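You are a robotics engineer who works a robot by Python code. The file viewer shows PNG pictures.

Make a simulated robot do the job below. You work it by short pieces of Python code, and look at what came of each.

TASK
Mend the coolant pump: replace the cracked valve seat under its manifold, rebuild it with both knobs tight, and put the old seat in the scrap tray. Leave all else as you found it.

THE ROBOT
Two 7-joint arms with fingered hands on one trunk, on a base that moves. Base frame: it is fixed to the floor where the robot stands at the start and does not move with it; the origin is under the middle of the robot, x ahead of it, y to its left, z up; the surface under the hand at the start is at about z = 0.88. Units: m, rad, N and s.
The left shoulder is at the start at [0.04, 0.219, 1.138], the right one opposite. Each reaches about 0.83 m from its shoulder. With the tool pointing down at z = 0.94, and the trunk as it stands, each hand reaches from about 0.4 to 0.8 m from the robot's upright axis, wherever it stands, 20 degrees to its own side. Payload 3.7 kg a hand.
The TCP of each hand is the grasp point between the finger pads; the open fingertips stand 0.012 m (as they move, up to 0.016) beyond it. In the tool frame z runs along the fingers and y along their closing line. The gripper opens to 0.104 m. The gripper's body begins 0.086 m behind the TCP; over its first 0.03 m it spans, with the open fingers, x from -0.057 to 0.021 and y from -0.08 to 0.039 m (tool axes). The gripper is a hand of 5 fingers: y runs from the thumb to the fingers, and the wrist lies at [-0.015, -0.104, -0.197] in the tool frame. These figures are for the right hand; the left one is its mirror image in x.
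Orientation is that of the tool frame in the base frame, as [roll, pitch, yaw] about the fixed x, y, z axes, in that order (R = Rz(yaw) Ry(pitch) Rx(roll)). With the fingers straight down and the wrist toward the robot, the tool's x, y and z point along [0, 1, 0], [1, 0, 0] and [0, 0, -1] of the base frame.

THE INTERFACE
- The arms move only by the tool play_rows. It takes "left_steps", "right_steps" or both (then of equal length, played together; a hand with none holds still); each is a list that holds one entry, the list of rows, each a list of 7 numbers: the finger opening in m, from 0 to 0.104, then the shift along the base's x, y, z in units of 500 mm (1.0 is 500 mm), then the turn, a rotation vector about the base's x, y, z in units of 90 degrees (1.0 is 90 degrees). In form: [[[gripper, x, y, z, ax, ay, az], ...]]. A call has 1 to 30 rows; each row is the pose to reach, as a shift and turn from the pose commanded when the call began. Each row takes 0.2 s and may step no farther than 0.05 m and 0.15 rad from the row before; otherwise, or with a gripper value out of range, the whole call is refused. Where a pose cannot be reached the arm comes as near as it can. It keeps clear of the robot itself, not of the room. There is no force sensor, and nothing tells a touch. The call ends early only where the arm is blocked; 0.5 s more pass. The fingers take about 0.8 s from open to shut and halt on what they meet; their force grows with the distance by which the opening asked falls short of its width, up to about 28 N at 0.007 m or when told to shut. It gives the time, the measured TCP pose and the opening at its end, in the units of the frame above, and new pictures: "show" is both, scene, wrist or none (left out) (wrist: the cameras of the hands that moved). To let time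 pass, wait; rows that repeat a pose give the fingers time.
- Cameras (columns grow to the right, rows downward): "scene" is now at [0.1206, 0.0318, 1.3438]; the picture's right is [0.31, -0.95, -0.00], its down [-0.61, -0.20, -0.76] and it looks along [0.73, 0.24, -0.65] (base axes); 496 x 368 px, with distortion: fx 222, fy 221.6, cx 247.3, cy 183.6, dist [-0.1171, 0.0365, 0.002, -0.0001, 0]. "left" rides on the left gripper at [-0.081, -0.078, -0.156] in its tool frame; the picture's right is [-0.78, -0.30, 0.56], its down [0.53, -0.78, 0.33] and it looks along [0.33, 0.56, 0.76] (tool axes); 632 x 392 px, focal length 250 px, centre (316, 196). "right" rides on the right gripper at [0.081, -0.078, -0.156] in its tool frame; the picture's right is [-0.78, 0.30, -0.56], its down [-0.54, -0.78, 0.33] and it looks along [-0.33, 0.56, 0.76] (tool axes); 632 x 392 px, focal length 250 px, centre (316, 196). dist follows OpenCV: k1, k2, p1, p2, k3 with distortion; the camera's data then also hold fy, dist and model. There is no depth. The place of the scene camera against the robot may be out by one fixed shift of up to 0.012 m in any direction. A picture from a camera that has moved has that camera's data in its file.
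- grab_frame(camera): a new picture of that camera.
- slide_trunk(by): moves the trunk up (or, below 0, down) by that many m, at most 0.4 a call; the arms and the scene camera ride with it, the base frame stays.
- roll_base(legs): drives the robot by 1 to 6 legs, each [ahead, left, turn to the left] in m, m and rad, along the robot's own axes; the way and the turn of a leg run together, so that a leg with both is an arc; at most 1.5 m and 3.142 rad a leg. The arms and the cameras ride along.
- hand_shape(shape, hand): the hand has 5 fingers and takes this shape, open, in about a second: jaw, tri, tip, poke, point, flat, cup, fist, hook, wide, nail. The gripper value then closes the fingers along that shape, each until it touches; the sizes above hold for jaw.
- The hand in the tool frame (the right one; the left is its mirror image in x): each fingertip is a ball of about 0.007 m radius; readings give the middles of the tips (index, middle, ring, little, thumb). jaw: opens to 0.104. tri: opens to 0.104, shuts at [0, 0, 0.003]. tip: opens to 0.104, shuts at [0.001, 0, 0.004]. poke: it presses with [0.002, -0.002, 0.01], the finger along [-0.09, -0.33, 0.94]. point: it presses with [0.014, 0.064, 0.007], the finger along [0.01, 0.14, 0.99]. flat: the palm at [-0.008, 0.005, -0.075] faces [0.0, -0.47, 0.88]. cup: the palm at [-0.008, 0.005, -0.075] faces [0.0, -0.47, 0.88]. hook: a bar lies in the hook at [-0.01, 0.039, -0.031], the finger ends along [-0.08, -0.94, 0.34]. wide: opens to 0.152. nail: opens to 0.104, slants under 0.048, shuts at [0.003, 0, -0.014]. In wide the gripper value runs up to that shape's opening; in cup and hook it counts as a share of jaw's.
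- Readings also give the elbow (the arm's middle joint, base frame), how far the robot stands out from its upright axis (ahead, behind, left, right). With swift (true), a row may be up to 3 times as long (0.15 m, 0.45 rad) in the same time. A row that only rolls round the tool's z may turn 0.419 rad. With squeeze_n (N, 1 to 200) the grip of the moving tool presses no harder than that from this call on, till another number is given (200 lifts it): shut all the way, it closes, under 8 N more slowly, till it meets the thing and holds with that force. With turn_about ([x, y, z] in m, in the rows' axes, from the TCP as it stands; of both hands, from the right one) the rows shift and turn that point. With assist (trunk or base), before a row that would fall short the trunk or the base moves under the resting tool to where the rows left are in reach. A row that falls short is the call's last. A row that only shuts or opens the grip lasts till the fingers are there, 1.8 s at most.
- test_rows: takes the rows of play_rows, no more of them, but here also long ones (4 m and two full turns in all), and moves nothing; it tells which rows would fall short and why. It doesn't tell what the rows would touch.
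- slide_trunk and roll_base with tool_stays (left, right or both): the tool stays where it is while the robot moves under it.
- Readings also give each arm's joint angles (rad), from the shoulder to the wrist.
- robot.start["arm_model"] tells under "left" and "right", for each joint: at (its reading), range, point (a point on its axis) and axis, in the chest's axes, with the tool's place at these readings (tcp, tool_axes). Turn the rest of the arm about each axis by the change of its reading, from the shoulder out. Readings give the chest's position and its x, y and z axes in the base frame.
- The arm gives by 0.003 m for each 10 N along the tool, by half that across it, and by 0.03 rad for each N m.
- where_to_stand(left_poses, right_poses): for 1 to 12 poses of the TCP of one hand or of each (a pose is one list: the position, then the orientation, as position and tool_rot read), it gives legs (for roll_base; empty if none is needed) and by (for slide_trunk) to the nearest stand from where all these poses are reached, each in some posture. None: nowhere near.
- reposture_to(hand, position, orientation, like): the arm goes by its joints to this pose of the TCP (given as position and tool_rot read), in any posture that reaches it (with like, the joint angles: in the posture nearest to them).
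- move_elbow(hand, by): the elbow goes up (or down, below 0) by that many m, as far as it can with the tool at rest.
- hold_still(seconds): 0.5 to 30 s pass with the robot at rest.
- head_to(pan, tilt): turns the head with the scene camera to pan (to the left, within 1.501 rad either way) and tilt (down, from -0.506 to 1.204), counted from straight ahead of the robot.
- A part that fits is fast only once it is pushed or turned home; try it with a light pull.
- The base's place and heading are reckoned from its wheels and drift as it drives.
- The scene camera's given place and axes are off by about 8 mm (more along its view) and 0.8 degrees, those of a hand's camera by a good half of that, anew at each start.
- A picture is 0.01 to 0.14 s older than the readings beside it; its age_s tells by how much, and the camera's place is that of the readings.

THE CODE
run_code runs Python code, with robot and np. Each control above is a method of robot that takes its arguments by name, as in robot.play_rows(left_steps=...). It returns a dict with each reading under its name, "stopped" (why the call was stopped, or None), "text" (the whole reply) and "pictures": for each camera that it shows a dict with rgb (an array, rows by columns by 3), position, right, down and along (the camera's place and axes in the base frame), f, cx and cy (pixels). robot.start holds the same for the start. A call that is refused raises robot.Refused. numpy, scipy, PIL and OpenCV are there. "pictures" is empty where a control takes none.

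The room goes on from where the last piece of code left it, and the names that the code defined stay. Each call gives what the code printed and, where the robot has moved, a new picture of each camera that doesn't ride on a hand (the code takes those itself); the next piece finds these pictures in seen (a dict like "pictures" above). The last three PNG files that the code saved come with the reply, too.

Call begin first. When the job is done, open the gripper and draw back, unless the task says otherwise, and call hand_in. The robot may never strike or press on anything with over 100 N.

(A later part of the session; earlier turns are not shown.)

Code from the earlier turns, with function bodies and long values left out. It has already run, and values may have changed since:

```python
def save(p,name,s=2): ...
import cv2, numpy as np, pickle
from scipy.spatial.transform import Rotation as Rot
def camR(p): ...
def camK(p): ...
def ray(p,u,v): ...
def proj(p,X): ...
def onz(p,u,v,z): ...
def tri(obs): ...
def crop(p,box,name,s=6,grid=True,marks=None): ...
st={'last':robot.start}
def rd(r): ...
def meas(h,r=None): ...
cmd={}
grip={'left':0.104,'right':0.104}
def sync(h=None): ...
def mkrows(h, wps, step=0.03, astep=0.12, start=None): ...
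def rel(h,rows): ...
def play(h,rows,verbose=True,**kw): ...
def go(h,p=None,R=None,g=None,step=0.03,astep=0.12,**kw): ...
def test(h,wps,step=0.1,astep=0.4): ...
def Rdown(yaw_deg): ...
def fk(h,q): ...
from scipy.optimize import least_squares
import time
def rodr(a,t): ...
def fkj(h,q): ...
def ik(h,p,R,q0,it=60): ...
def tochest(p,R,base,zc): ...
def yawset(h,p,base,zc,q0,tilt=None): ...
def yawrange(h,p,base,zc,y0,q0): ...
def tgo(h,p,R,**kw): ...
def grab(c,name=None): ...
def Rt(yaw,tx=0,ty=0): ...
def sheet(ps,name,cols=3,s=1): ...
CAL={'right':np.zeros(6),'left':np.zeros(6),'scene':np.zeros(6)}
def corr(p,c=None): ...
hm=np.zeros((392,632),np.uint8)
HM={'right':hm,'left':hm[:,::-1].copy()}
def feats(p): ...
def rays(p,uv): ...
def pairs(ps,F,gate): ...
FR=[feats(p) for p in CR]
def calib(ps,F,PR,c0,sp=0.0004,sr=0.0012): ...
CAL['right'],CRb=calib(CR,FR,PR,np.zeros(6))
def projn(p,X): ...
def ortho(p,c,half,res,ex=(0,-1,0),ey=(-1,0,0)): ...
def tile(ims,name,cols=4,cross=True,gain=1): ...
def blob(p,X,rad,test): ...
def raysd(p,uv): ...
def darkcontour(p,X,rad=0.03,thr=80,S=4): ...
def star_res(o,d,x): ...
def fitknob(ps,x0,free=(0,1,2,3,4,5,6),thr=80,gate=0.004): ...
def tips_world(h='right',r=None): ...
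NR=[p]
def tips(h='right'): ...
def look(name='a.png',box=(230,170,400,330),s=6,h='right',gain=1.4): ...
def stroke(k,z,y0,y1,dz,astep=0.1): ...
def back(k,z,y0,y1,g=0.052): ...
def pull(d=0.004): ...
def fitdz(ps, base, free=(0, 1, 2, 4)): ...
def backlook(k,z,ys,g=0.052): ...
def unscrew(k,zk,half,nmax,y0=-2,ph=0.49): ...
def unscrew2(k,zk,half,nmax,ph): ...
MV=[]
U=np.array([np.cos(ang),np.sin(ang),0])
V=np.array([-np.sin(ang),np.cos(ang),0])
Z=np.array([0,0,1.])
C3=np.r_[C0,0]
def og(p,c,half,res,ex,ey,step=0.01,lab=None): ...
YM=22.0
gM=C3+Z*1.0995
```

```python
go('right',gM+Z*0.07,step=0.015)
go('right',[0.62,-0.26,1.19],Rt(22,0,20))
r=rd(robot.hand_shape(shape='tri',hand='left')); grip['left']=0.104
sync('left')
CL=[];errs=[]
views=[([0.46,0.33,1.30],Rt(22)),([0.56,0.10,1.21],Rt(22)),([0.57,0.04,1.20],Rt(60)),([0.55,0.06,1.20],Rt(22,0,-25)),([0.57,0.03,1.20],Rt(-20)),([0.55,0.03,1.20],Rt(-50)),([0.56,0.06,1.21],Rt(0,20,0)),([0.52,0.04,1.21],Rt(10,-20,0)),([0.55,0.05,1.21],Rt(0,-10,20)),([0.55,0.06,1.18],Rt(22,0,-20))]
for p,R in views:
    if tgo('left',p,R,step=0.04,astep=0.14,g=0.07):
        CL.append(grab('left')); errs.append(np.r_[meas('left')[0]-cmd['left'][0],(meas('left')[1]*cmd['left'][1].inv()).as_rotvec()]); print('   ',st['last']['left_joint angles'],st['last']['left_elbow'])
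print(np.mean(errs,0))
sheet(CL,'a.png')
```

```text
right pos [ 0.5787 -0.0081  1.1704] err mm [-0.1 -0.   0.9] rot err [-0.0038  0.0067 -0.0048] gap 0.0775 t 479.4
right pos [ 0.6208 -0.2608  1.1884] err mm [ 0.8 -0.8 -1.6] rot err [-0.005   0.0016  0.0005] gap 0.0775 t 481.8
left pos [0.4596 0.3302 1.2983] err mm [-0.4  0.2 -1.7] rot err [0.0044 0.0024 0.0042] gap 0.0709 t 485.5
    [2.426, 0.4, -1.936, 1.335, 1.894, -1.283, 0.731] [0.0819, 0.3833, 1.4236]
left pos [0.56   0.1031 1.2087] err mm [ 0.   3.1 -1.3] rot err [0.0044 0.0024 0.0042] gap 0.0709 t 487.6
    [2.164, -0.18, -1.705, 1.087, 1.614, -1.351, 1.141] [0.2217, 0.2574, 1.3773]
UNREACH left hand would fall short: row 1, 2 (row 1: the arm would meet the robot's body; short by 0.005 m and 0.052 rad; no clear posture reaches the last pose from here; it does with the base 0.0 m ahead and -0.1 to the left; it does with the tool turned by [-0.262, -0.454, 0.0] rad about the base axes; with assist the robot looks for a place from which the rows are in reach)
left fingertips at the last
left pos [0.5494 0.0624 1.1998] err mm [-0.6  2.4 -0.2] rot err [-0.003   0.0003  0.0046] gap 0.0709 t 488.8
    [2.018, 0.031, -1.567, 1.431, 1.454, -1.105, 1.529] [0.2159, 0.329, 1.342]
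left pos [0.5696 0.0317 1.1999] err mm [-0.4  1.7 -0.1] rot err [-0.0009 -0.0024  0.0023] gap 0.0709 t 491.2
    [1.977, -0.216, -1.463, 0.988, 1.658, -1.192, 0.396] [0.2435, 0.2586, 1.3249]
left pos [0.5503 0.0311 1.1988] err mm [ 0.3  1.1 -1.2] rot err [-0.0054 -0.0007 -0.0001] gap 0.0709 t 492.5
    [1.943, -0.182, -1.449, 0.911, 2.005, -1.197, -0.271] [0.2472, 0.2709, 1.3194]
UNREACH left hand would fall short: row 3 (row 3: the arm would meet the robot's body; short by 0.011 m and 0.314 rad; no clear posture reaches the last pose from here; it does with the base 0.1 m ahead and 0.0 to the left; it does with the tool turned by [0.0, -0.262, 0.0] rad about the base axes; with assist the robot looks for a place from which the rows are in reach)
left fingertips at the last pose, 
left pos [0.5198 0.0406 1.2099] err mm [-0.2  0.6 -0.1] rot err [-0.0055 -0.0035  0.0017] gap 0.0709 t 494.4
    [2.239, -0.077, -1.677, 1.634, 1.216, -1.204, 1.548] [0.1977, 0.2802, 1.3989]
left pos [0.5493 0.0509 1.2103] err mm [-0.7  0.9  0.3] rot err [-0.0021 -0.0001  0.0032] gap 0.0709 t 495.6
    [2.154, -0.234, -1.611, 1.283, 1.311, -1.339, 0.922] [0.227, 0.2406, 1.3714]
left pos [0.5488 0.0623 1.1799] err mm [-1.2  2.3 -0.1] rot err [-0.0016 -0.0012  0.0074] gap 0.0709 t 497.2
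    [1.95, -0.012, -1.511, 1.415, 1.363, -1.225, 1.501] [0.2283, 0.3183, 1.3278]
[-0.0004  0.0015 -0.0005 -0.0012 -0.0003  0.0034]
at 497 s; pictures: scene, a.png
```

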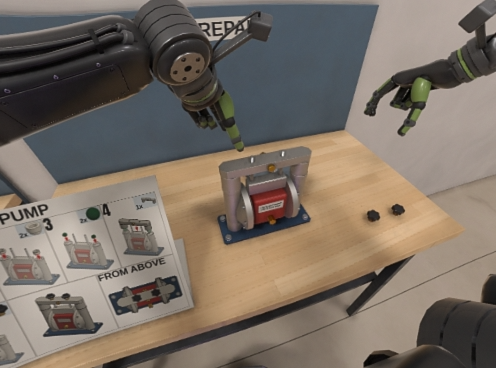

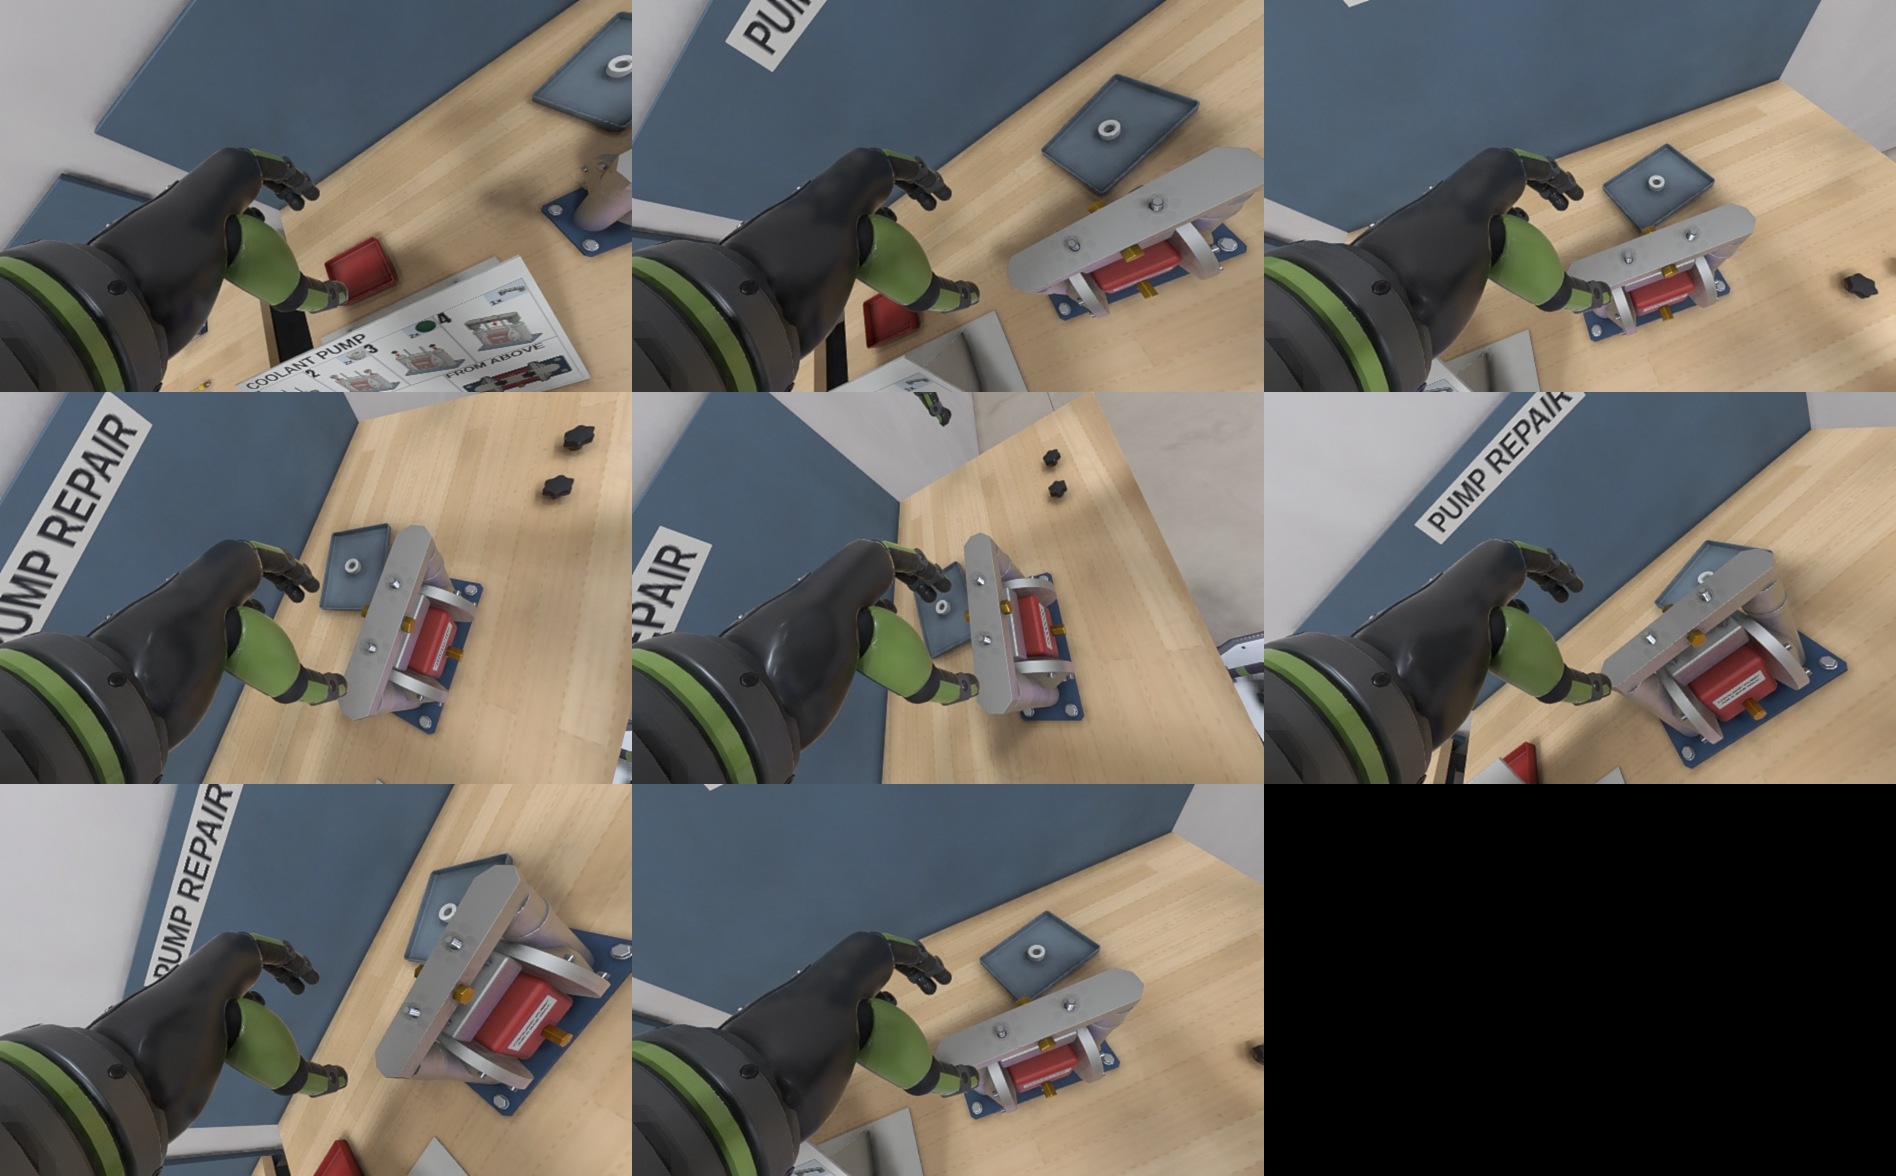

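```python
cmd['left']=(cmd['left'][0]+np.mean(errs,0)[:3],Rot.from_rotvec([0,0,0.002])*cmd['left'][1])
hl=hm[:,::-1].copy(); hl=np.maximum(hl,np.roll(hl,-14,0)); hl=np.maximum(hl,np.roll(hl,10,1)); HM['left']=hl
FL=[feats(p) for p in CL]; FM=[feats(p) for p in MV]
def crosspairs(A,FA,B,FB,gate):
    out=[]
    for i,a in enumerate(A):
        for j,b in enumerate(B):
            m=cv2.BFMatcher().knnMatch(FA[i][1],FB[j][1],k=2); m=[x for x,y in m if x.distance<0.75*y.distance]
            if not m or np.linalg.norm(b['position']-a['position'])<0.02: continue
            ua=FA[i][0][[x.queryIdx for x in m]];ub=FB[j][0][[x.trainIdx for x in m]]
            da,db=rays(a,ua),rays(b,ub); t=b['position']-a['position']
            nn=np.cross(da,t);nn/=np.linalg.norm(nn,axis=1)[:,None]; e=np.abs((nn*db).sum(1))*250
            for k in np.where(e<gate)[0]: out.append((i,j,ua[k],ub[k]))
    return out
REF=CRb+MV; FREF=FR+FM
XP=crosspairs(CL,FL,REF,FREF,8); PL=pairs(CL,FL,8); print(len(XP),len(PL))
def calib2(ps,F,PR,XP,REF,c0,sp=0.0005,sr=0.001):
    N=len(ps); I=np.array(PR)
    def nrm(p,uv): 
        d=np.c_[(uv[:,0]-p['cx'])/p['f'],(uv[:,1]-p['cy'])/p['f'],np.ones(len(uv))]; return d/np.linalg.norm(d,axis=1)[:,None]
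    A=nrm(ps[0],np.array([F[i][0][a] for i,j,a,b in PR]));B=nrm(ps[0],np.array([F[j][0][b] for i,j,a,b in PR]))
    Xi=np.array([x[0] for x in XP]); XA=nrm(ps[0],np.array([x[2] for x in XP])); XO=np.array([REF[x[1]]['position'] for x in XP]); XD=np.array([rays(REF[x[1]],x[3][None])[0] for x in XP])
    R0s=np.array([camR(p) for p in ps]);T0=np.array([p['position'] for p in ps])
    def poses(x):
        c=x[:6];d=x[6:].reshape(N,6)
        return R0s@Rot.from_rotvec(c[3:]).as_matrix()@Rot.from_rotvec(d[:,3:]*sr).as_matrix(), T0+R0s@c[:3]+d[:,:3]*sp
    def ep(x):
        R,T=poses(x); da=np.vstack([np.einsum('nij,nj->ni',R[I[:,0]],A),np.einsum('nij,nj->ni',R[Xi],XA)]);db=np.vstack([np.einsum('nij,nj->ni',R[I[:,1]],B),XD]);t=np.vstack([T[I[:,1]]-T[I[:,0]],XO-T[Xi]])
        na=np.cross(da,t);nb=np.cross(db,t); return (na*db).sum(1)/np.sqrt((na**2).sum(1)+(nb**2).sum(1))*250
    x=np.r_[c0,np.zeros(6*N)]
    for sc in [2,0.7,0.4]:
        def f(x):
            e=ep(x)/sc; return np.r_[np.sign(e)*np.sqrt(np.log1p(e*e))*min(1,0.4/sc),x[6:],x[:3]/0.006,x[3:6]/0.01]
        s=least_squares(f,x,x_scale=np.r_[[1e-3]*6,np.ones(6*N)],max_nfev=30); x=s.x
    e=ep(x); print('med',np.median(np.abs(e)),'inl',(np.abs(e)<0.7).mean())
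    cov=np.linalg.inv(s.jac.T@s.jac); print('c',x[:6]*1000,'sd',np.sqrt(np.diag(cov))[:6]*1000); print(x[6:].reshape(N,6).round(1))
    return x[:6]
CAL['left']=calib2(CL,FL,PL,XP,REF,np.zeros(6))
tile([og(corr(p),C3+Z*1.105,(0.12,0.04),0.0003,-V,-U) for p in CL[1:]],'a.png',2)
RL=Rt(22,0,-20);RR=Rt(22,0,20); HV=0.078
def W(u,v,z): return C3+U*u+V*v+Z*z
for h,sg,R in (('left',1,RL),('right',-1,RR)):
    print(h,test(h,[(W(0,sg*HV,1.1),R,None),(W(0,sg*HV,1.19),R,None),(W(-0.16,sg*HV,1.19),R,None),(W(-0.16,sg*HV,0.94),R,None)])[:500])
```

```text
3434 1487
med 0.19806258748591213 inl 0.7984149563096932
c [ 2.23   -0.9586 -8.6916 -9.4612 -5.5166 -3.0934] sd [0.2143 0.2038 0.1964 0.4134 0.4278 0.3944]
[[ 0.3  0.7 -1.3  1.5 -0.   0. ]
 [-1.4 -1.1 -0.2 -1.7 -0.5  0.5]
 [ 0.7 -1.9  2.2 -0.2  2.5 -0.7]
 [ 0.   2.1 -0.1 -0.1 -2.3  0.2]
 [ 0.6  1.7  2.1  0.6 -0.9 -0.4]
 [ 2.   1.  -0.  -0.2  0.1 -1.3]
 [ 0.6  0.3  0.7  0.7 -0.8  1.5]
 [ 1.  -2.  -0.5 -0.7  2.   0.2]]
left every row is in reach
left fingertips at the last pose, as now bent (base frame): [[0.444, 0.011, 0.939], [0.437, 0.027, 0.933], [0.379, 0.041, 0.983], [0.373, 0.053, 0.986], [0.362, -0.012, 0.937]]
right right hand would fall short: row 8, 9 (row 8: joint 4 at its end (1 is at the shoulder); short by 0.063 m and 0.0 rad; another posture of the arm reaches the last pose; with assist the robot looks for a place from which the rows are in reach)
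right fingertips at the last pose, as now bent (base frame): [[0.5, -0.114, 0.939], [0.505, -0.129, 0.934], [0.469, -0.182, 0.983], [0.473, -0.194, 0.986], [0.416, -0.157, 0.937]]
at 497 s; pictures: scene, a.png
```

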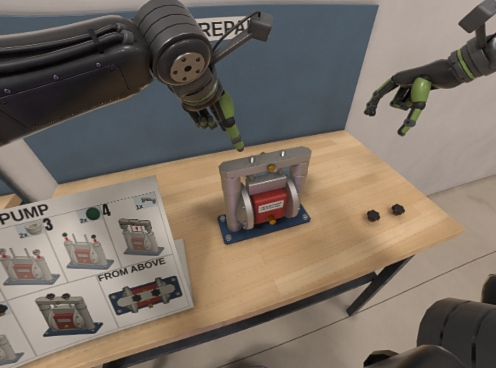

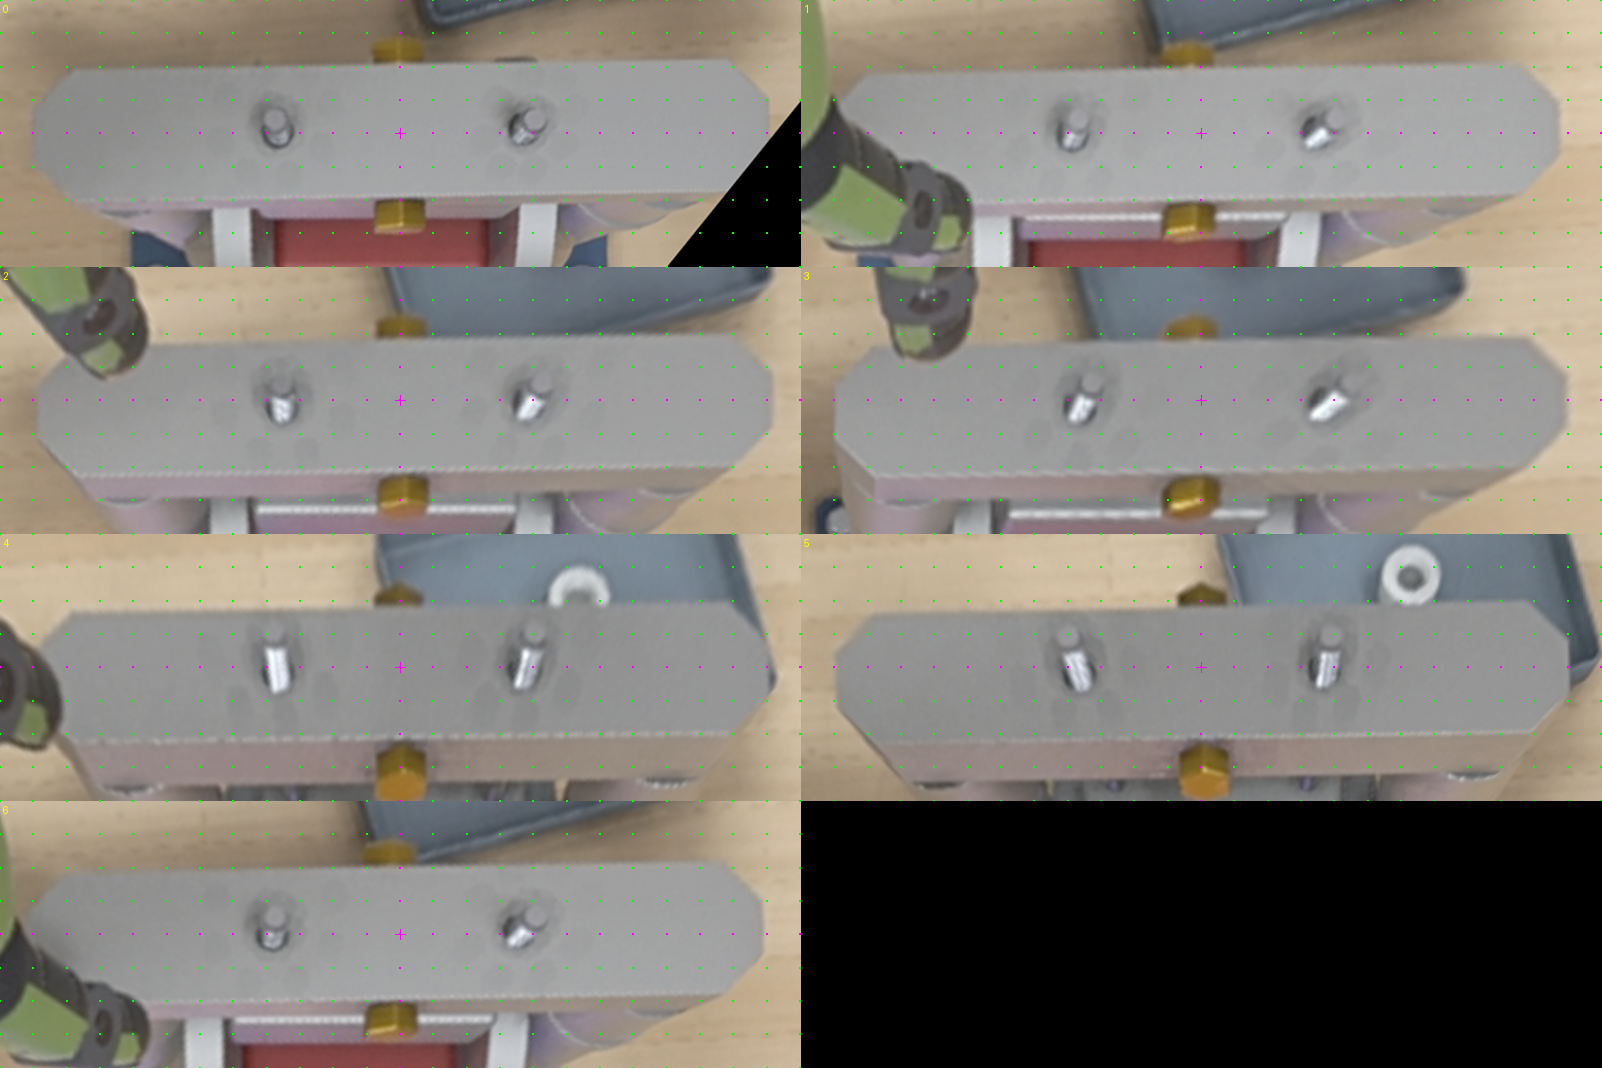

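```python
def mposes(u,v,z,dy=0):
    Rz=Rot.from_euler('z',dy,degrees=True); c=W(u,v,z)
    return {'left':(c+Rz.apply(V*HV),Rz*RL),'right':(c-Rz.apply(V*HV),Rz*RR)}
def tpath(path):
    out=[]
    for h in ('left','right'):
        t=test(h,[(*mposes(*a)[h],None) for a in path]); out.append('ok' if t.startswith('every') else t.split('\n')[0][:130])
    return out
for u,v,dy in [(-0.14,0,0),(-0.14,0.03,0),(-0.14,-0.04,0),(-0.14,-0.08,0),(-0.14,-0.04,20),(-0.14,-0.08,20),(-0.14,-0.08,30),(-0.13,-0.11,30),(-0.15,0.04,10)]:
    print(u,v,dy,tpath([(0,0,1.1),(0,0,1.15),(-0.07,0,1.15),(u,v,1.05,dy),(u,v,0.94,dy)]))
mk=np.mean([projn(corr(q),tips_world('left',q['rd'])) for q in CL],0); print(mk)
crop(CL[1],(260,160,380,320),'a.png',7,marks=mk)
mk=np.mean([projn(corr(q),tips_world('right',q['rd'])) for q in NR],0); print(mk)
crop(NR[1],(260,160,380,320),'b.png',7,marks=mk)
```

```text
-0.14 0 0 ['ok', 'ok']
-0.14 0.03 0 ['ok', 'right hand would fall short: row 7, 8, 9 (row 7: joint 4 at its end (1 is at the shoulder); short by 0.015 m and 0.0 rad; another ']
-0.14 -0.04 0 ['ok', 'ok']
-0.14 -0.08 0 ['ok', 'ok']
-0.14 -0.04 20 ['ok', 'ok']
-0.14 -0.08 20 ['left hand would fall short: row 6 (row 6: joint 2 at its end (1 is at the shoulder); short by 0.055 m and 0.0 rad; another posture', 'ok']
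-0.14 -0.08 30 ["left hand would fall short: row 5, 6, 7 (row 5: the arm would meet the robot's body; short by 0.036 m and 0.105 rad; no clear post", 'ok']
-0.13 -0.11 30 ['left hand would fall short: row 5, 6, 7 (row 5: joint 2 at its end (1 is at the shoulder); short by 0.055 m and 0.157 rad; no clea', 'ok']
-0.15 0.04 10 ['ok', 'ok']
[[311.3776 192.4232]
 [297.1776 203.6953]
 [241.2283 249.3217]
 [219.975  258.1486]
 [335.9088 291.3853]]
[[312.2931 208.1617]
 [328.084  218.102 ]
 [385.804  259.4892]
 [407.0833 268.9438]
 [294.3469 289.974 ]]
at 497 s; pictures: scene, a.png, b.png
```

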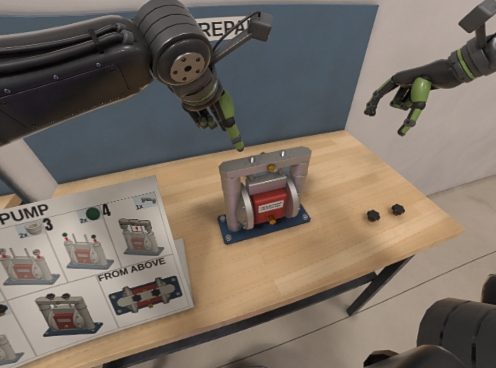

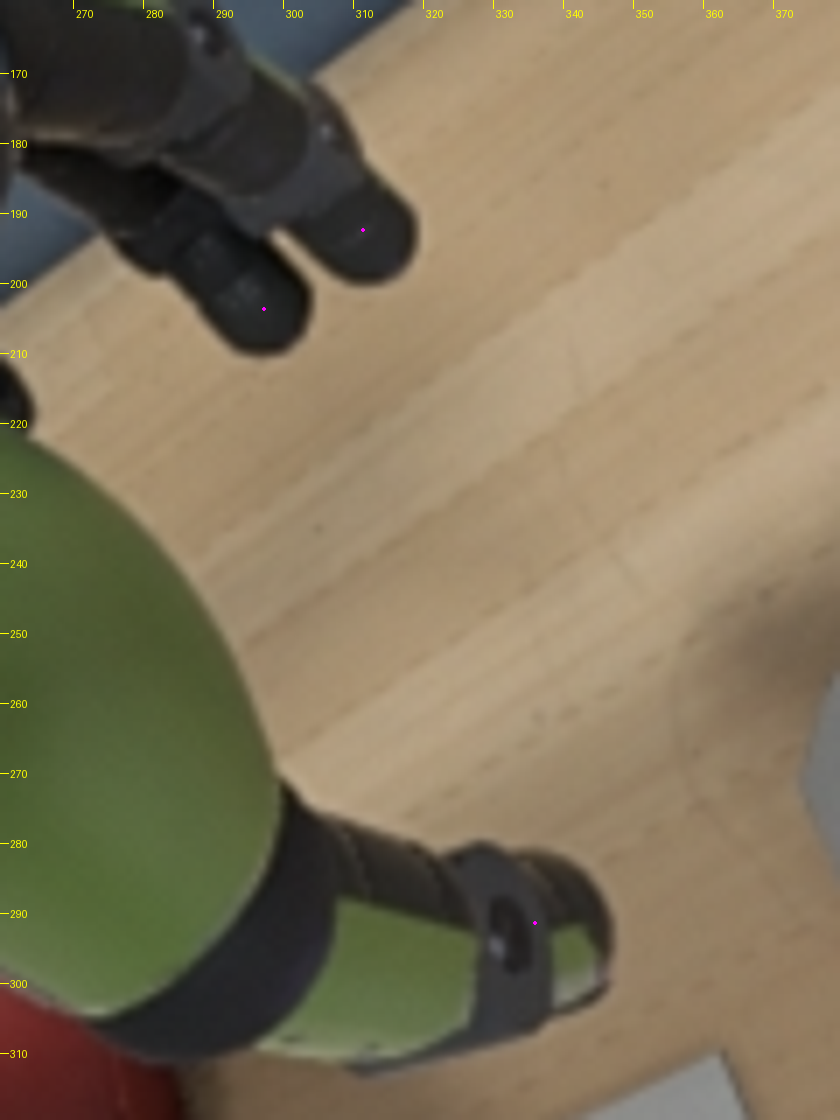

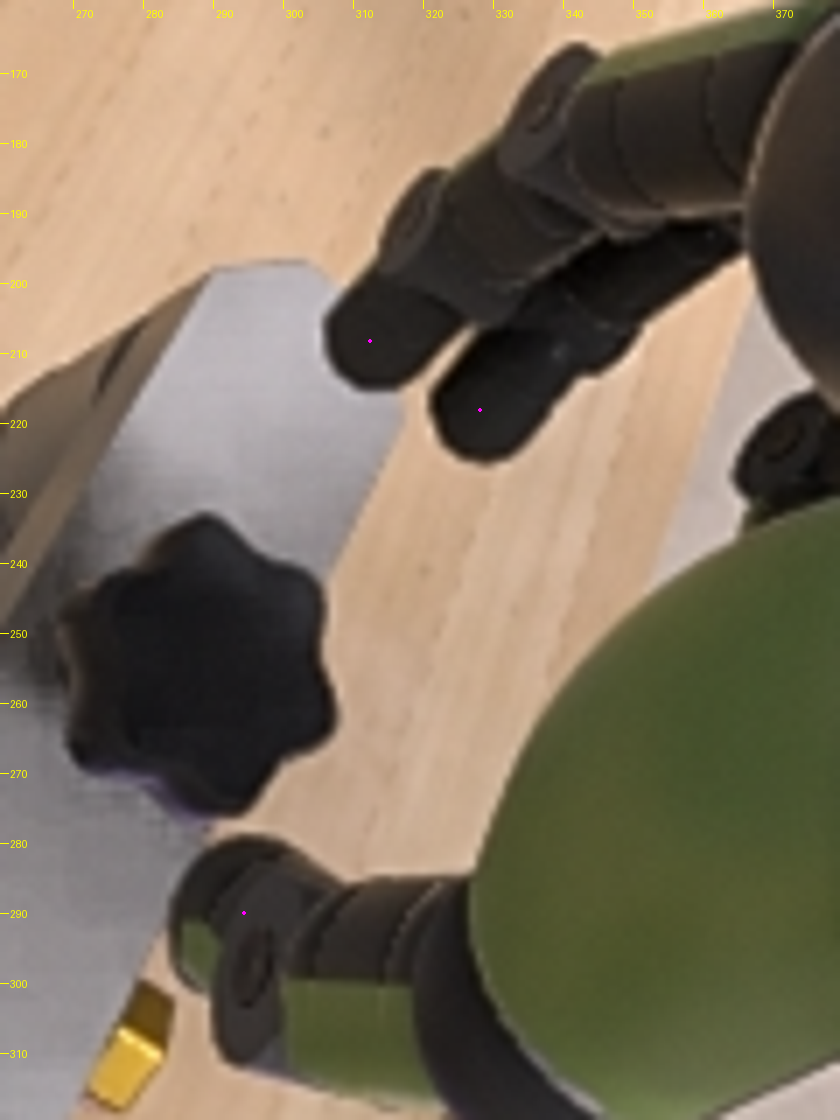

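```python
tile([og(p,W(-0.03,0,0.965),(0.16,0.08),0.0004,-V,-U) for p in (CRb[0],CRb[3],CRb[6],CRb[8])]+[og(p,W(-0.07,0,0.885),(0.16,0.08),0.0004,-V,-U) for p in (CRb[5],CRb[9])],'a.png',2)
for h in ('left','right'):
    print(test(h,[(*mposes(*a)[h],None) for a in [(0,0,1.1),(0,0,1.165),(-0.07,-0.01,1.165),(-0.15,-0.05,1.07),(-0.15,-0.05,0.935)]]))
```

```text
every row is in reach
left fingertips at the last pose, as now bent (base frame): [[0.472, -0.031, 0.934], [0.465, -0.016, 0.928], [0.407, -0.001, 0.978], [0.401, 0.01, 0.981], [0.39, -0.055, 0.932]]
every row is in reach
right fingertips at the last pose, as now bent (base frame): [[0.528, -0.156, 0.934], [0.533, -0.172, 0.929], [0.497, -0.225, 0.978], [0.501, -0.237, 0.981], [0.444, -0.2, 0.932]]
at 497 s; pictures: scene, a.png
```

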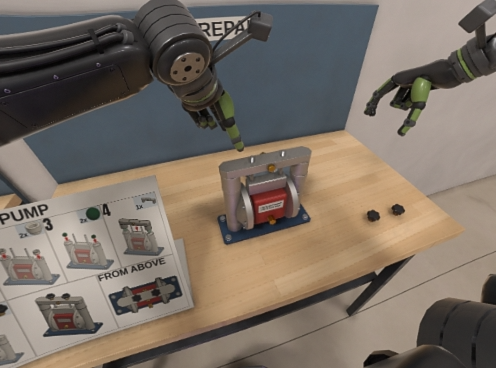

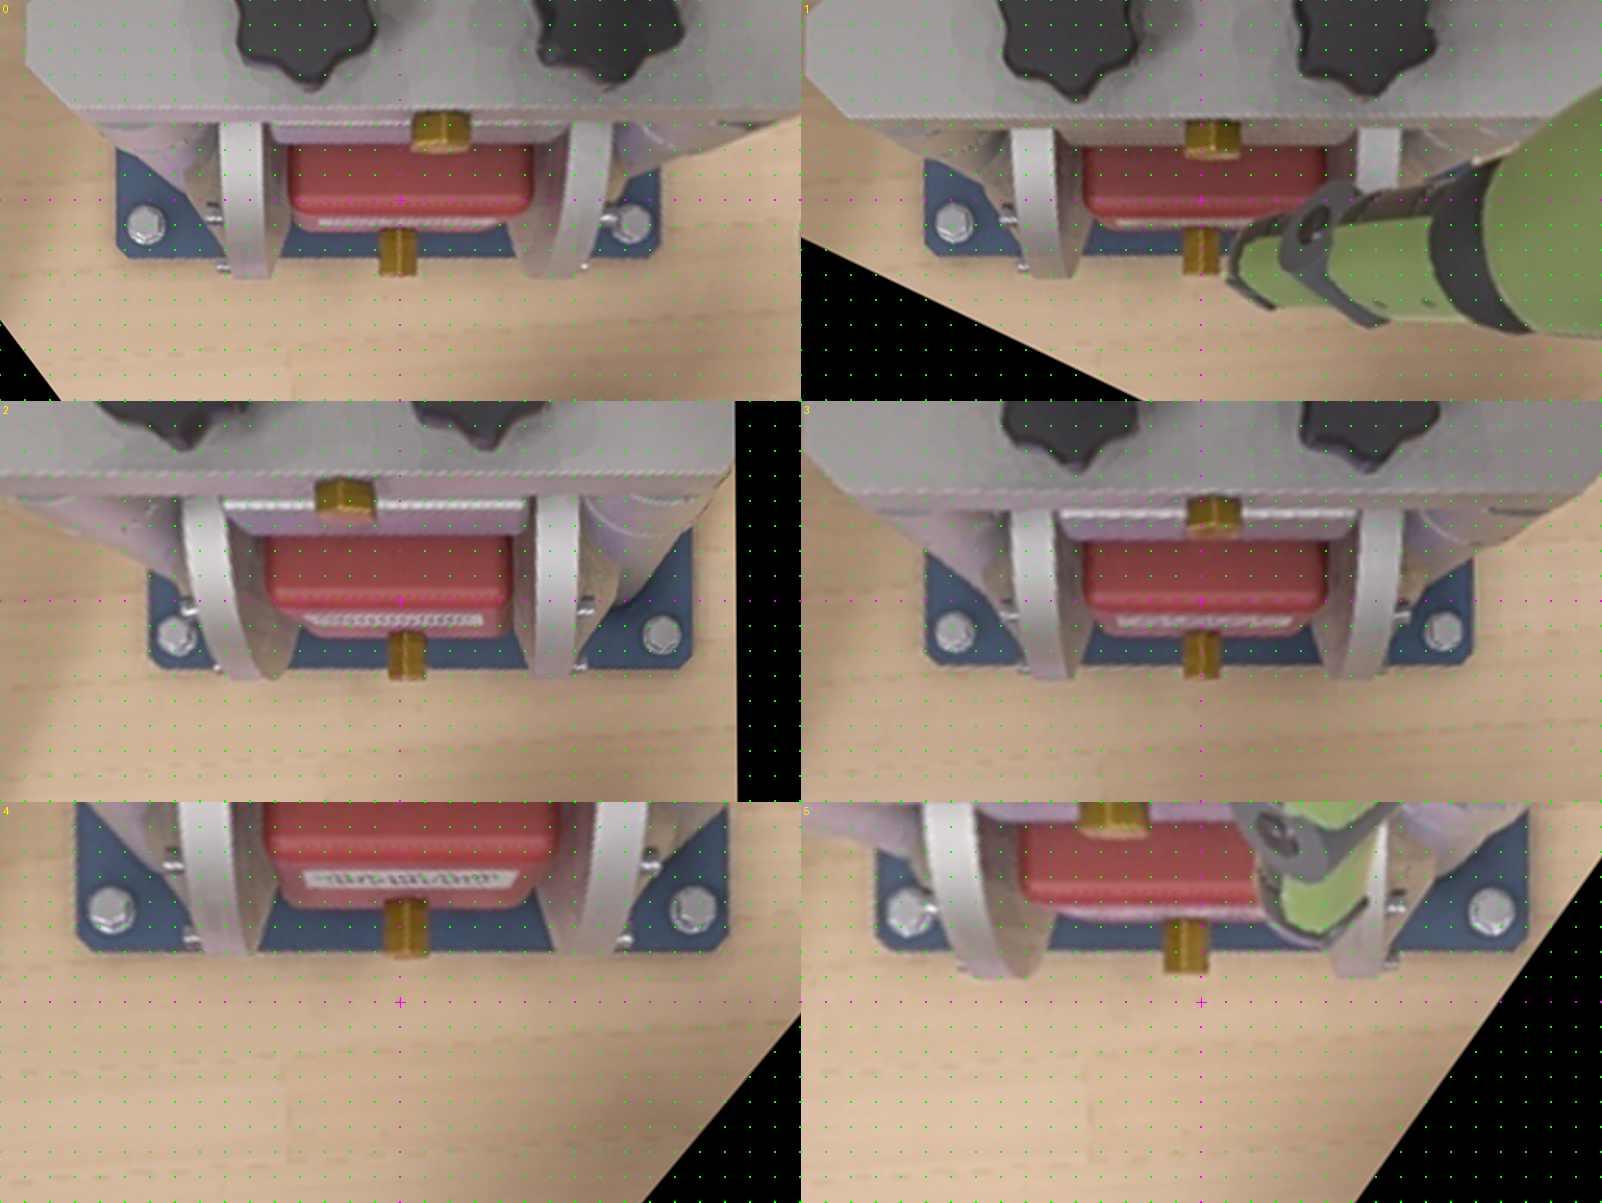

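```python
def play2(poses_list,g=None,step=0.02,astep=0.1,verbose=True,**kw):
    rows={'left':[],'right':[]}; cur=dict(cmd)
    for ps in poses_list:
        n=1
        for h in rows:
            n=max(n,int(np.ceil(np.linalg.norm(ps[h][0]-cur[h][0])/step-1e-6)),int(np.ceil((ps[h][1]*cur[h][1].inv()).magnitude()/astep-1e-6)))
        for h in rows:
            rv=(ps[h][1]*cur[h][1].inv()).as_rotvec(); gg=ps.get('g',g); gg=grip[h] if gg is None else gg
            for i in range(1,n+1): rows[h].append((cur[h][0]+(ps[h][0]-cur[h][0])*i/n,Rot.from_rotvec(rv*i/n)*cur[h][1],gg))
            cur[h]=ps[h]
    for i in range(0,len(rows['left']),30):
        r=rd(robot.play_rows(left_steps=[rel('left',rows['left'][i:i+30])],right_steps=[rel('right',rows['right'][i:i+30])],**kw))
        for h in rows:
            e=rows[h][i:i+30][-1]; cmd[h]=(e[0],e[1]); grip[h]=e[2]
        if r['stopped']: print('STOPPED',r['stopped'],r['text'][:500]); sync(); break
    if verbose:
        for h in rows:
            p,R=meas(h); e=p-cmd[h][0]; q=p-C3
            print(h,'uvz',np.array([q@U,q@V,q[2]]),'err',(np.array([e@U,e@V,e[2]])*1000).round(1),'rot',((R*cmd[h][1].inv()).as_rotvec()*1000).round(0),'gap',r[h+'_finger_gap'],tips(h))
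    return r
go('right',W(0,-0.15,1.16),RR,g=0.062)
go('left',W(0,HV,1.15),RL,g=0.062)
play2([mposes(0,0,1.135)],step=0.015)
r=rd(robot.head_to(pan=-0.5,tilt=0.55))
save(r['pictures']['scene'],'a.png',3)
pl,pr=corr(grab('left')),corr(grab('right')); sheet([pl,pr],'b.png',2)
```

```text
right pos [ 0.6358 -0.1482  1.1589] err mm [ 0.8709 -0.9974 -1.1   ] rot err [-0.0032  0.0024  0.0005] gap 0.0609 t 499.0
left pos [0.5499 0.0639 1.1503] err mm [ 0.2871 -0.3333  0.3   ] rot err [ 0.0012 -0.0001 -0.0026] gap 0.0595 t 499.9
left uvz [0.0005 0.0775 1.1357] err [ 0.5 -0.5  0.7] rot [ 1.  1. -2.] gap 0.0614 [[-7.9, 38.5, 3.6], [9.3, 38.0, 3.4], [-0.1, -39.7, 3.3]]
right uvz [ 0.0004 -0.0774  1.1343] err [ 0.4  0.6 -0.7] rot [-4.  4.  0.] gap 0.0609 [[9.2, 38.3, 3.3], [-9.5, 38.3, 4.1], [0.5, -38.7, 2.7]]
at 503 s; pictures: scene, a.png, b.png
```

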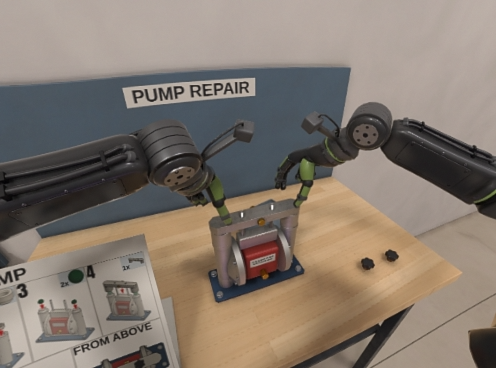

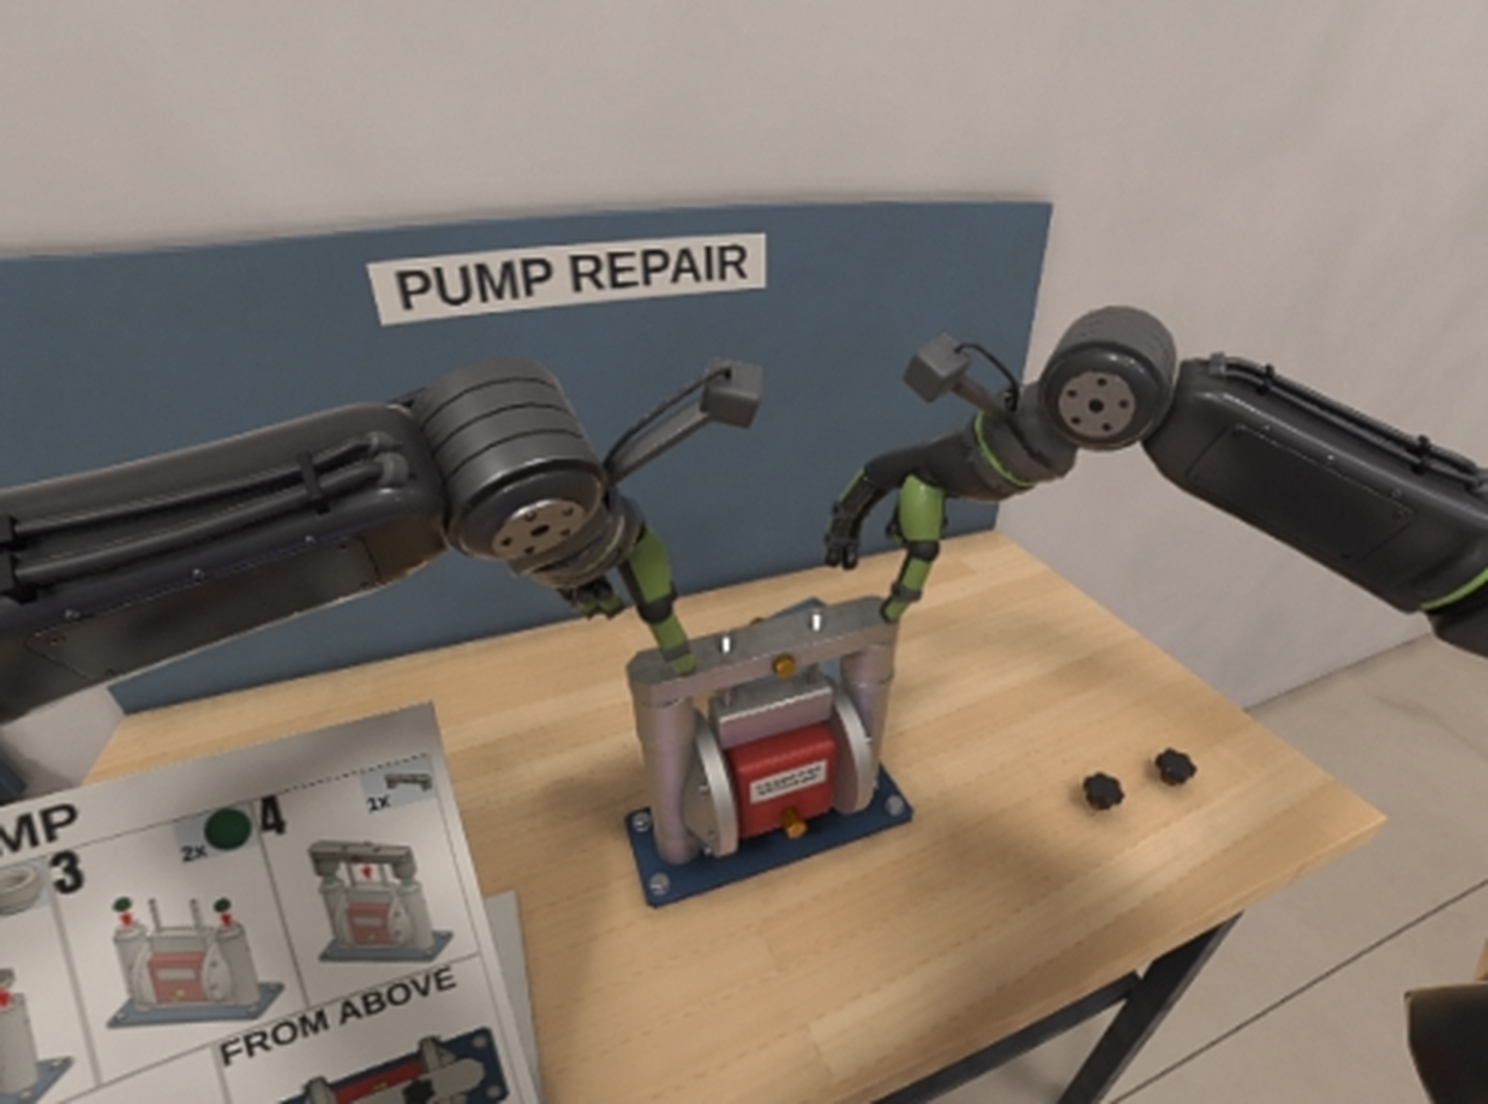

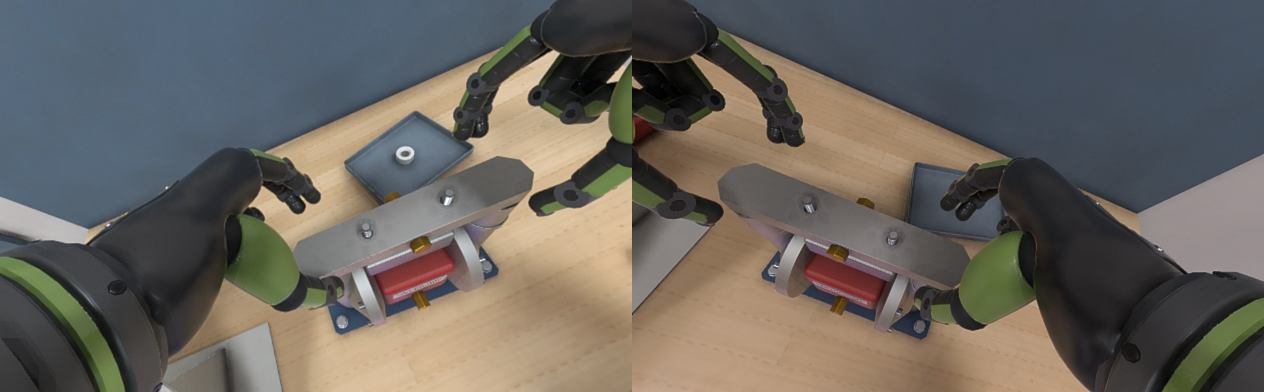

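```python
ZG=1.098
play2([mposes(0,0,ZG)],step=0.008)
def look2(name='a.png',s=3):
    pl,pr=corr(grab('left')),corr(grab('right'))
    tile([np.array(crop(pl,(250,130,600,350),None,s,False)),np.array(crop(pr,(32,130,382,350),None,s,False))],name,2,False,1.3); return pl,pr
G0=look2()
play2([dict(mposes(0,0,ZG),g=g) for g in (0.05,0.044,0.038,0.032)])
play2([mposes(0,0,ZG)],g=0.0)
G1=look2('a.png')
play2([mposes(0,0,ZG+0.005)],step=0.0017)
play2([mposes(0,0,ZG+0.011)],step=0.002)
G2=look2('b.png')
crop(grab('scene'),(195,160,315,280),'c.png',8)
```

```text
left uvz [0.0005 0.0775 1.0979] err [ 0.5 -0.5 -0.1] rot [ 1. -0. -3.] gap 0.0614 [[-7.9, 38.5, 3.6], [9.3, 38.0, 3.4], [-0.1, -39.7, 3.3]]
right uvz [-0.0001 -0.0783  1.0988] err [-0.1 -0.3  0.8] rot [-3.  2.  0.] gap 0.0609 [[9.2, 38.3, 3.3], [-9.5, 38.3, 4.1], [0.5, -38.7, 2.7]]
left uvz [0.0004 0.0775 1.0981] err [ 0.4 -0.5  0.1] rot [ 1. -0. -3.] gap 0.0344 [[-9.5, 24.8, 4.0], [8.7, 25.0, 4.7], [-0.5, -24.0, 3.3]]
right uvz [ 0.     -0.0783  1.0988] err [ 0.  -0.3  0.8] rot [-3.  4. -1.] gap 0.0346 [[9.2, 25.0, 3.9], [-8.7, 25.3, 2.8], [-0.4, -23.5, 3.0]]
left uvz [0.0003 0.0774 1.0982] err [ 0.3 -0.6  0.2] rot [ 2. -1. -6.] gap 0.0329 [[-8.2, 24.0, 3.9], [9.1, 25.3, 2.6], [0.1, -23.7, 3.7]]
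right uvz [-0.0002 -0.0782  1.099 ] err [-0.2 -0.2  1. ] rot [-2.  4.  1.] gap 0.0313 [[7.7, 24.9, 4.0], [-8.7, 25.3, 2.8], [-0.4, -23.5, 3.0]]
left uvz [-0.0018  0.0781  1.1005] err [-1.8  0.1 -2.5] rot [ 2.  1. -4.] gap 0.0326 [[-8.2, 24.0, 3.9], [9.1, 25.3, 2.6], [0.1, -23.7, 3.7]]
right uvz [ 0.0014 -0.0789  1.1001] err [ 1.4 -0.9 -2.9] rot [-5.  6.  2.] gap 0.0308 [[7.7, 24.9, 4.0], [-8.7, 25.3, 2.8], [-0.4, -23.5, 3.0]]
left uvz [0.0001 0.0782 1.1072] err [ 0.1  0.2 -1.8] rot [ 0.  3. -7.] gap 0.0326 [[-8.2, 24.0, 3.9], [10.6, 24.8, 2.9], [0.1, -23.7, 3.7]]
right uvz [-0.0002 -0.0778  1.1071] err [-0.2  0.2 -1.9] rot [-3.  2. -1.] gap 0.0307 [[7.7, 24.9, 4.0], [-8.7, 25.3, 2.8], [-0.4, -23.5, 3.0]]
at 509 s; pictures: scene, c.png
```

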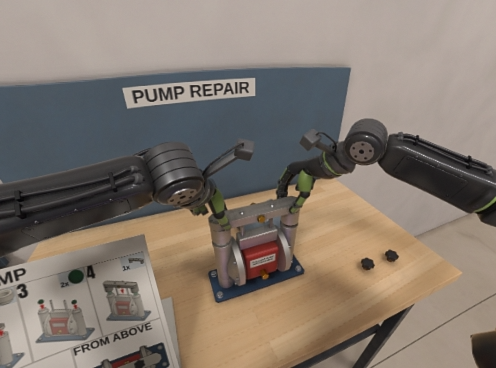

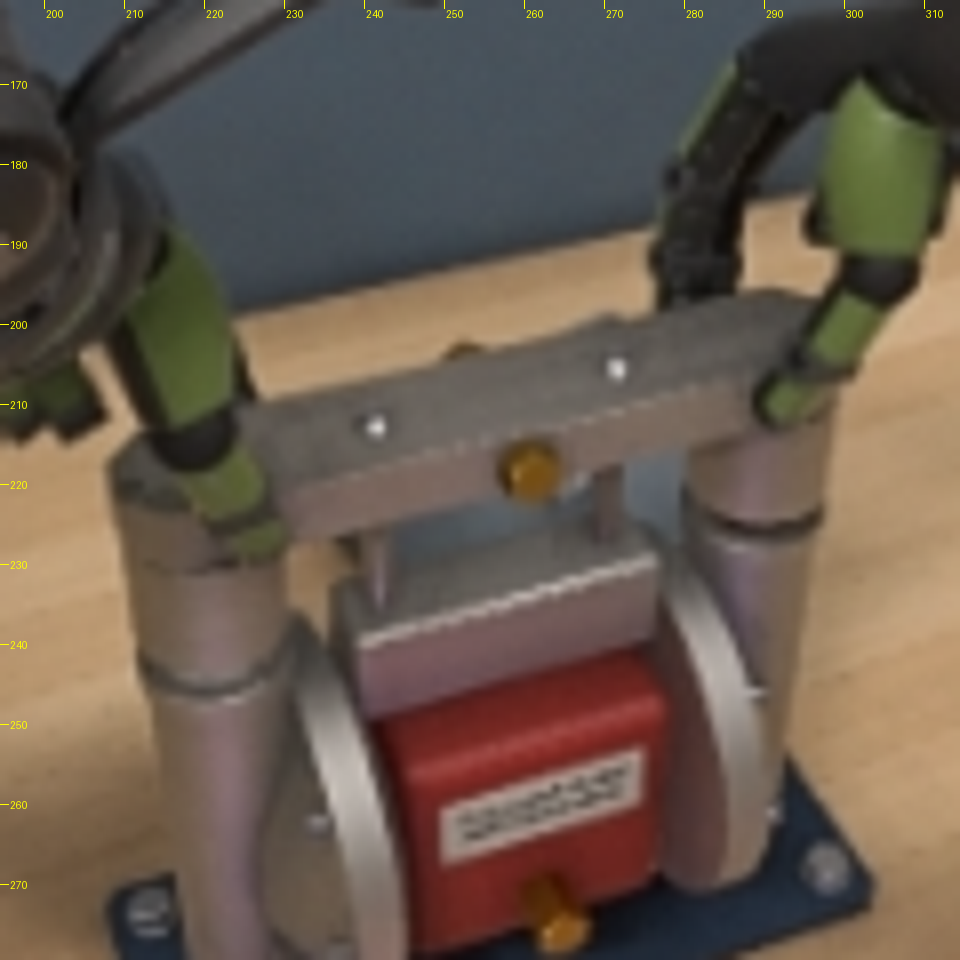

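```python
play2([mposes(0,0,ZG+0.022)],step=0.003)
play2([mposes(0,0,ZG+0.033)],step=0.003)
play2([mposes(0,0,ZG+0.045)],step=0.004)
G3=look2('d.png')
crop(grab('scene'),(195,140,315,260),'c.png',8)
import os; print([(f,os.path.getsize(f),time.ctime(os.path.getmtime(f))) for f in os.listdir('.') if f.endswith('png')])
```

```text
left uvz [0.0014 0.0784 1.1182] err [ 1.4  0.4 -1.8] rot [-0.  1. -3.] gap 0.0326 [[-8.2, 24.0, 3.9], [10.6, 24.8, 2.9], [0.1, -23.7, 3.7]]
right uvz [ 0.0014 -0.0783  1.1191] err [ 1.4 -0.3 -0.9] rot [-3.  2. -1.] gap 0.0303 [[7.7, 24.9, 4.0], [-8.7, 25.3, 2.8], [-0.4, -23.5, 3.0]]
left uvz [0.0007 0.0782 1.1297] err [ 0.7  0.2 -1.3] rot [-1.  2. -3.] gap 0.0326 [[-8.2, 24.0, 3.9], [10.6, 24.8, 2.9], [0.1, -23.7, 3.7]]
right uvz [-0.0011 -0.0784  1.13  ] err [-1.1 -0.4 -1. ] rot [-2.  3. -2.] gap 0.0303 [[7.7, 24.9, 4.0], [-8.7, 25.3, 2.8], [-0.4, -23.5, 3.0]]
left uvz [0.001  0.078  1.1422] err [ 1.   0.  -0.8] rot [-1.  2. -3.] gap 0.0323 [[-8.2, 24.0, 3.9], [10.6, 24.8, 2.9], [0.1, -23.7, 3.7]]
right uvz [ 0.0019 -0.0782  1.142 ] err [ 1.9 -0.2 -1. ] rot [-2.  3. -2.] gap 0.0303 [[7.7, 24.9, 4.0], [-8.7, 25.3, 2.8], [-0.4, -23.5, 3.0]]
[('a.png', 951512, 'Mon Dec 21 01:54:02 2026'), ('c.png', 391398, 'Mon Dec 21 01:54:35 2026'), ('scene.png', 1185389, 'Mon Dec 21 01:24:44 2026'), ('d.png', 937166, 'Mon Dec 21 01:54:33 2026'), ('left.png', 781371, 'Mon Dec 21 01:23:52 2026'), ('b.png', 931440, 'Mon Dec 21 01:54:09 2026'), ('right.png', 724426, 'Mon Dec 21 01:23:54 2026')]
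at 513 s; pictures: scene, c.png
```

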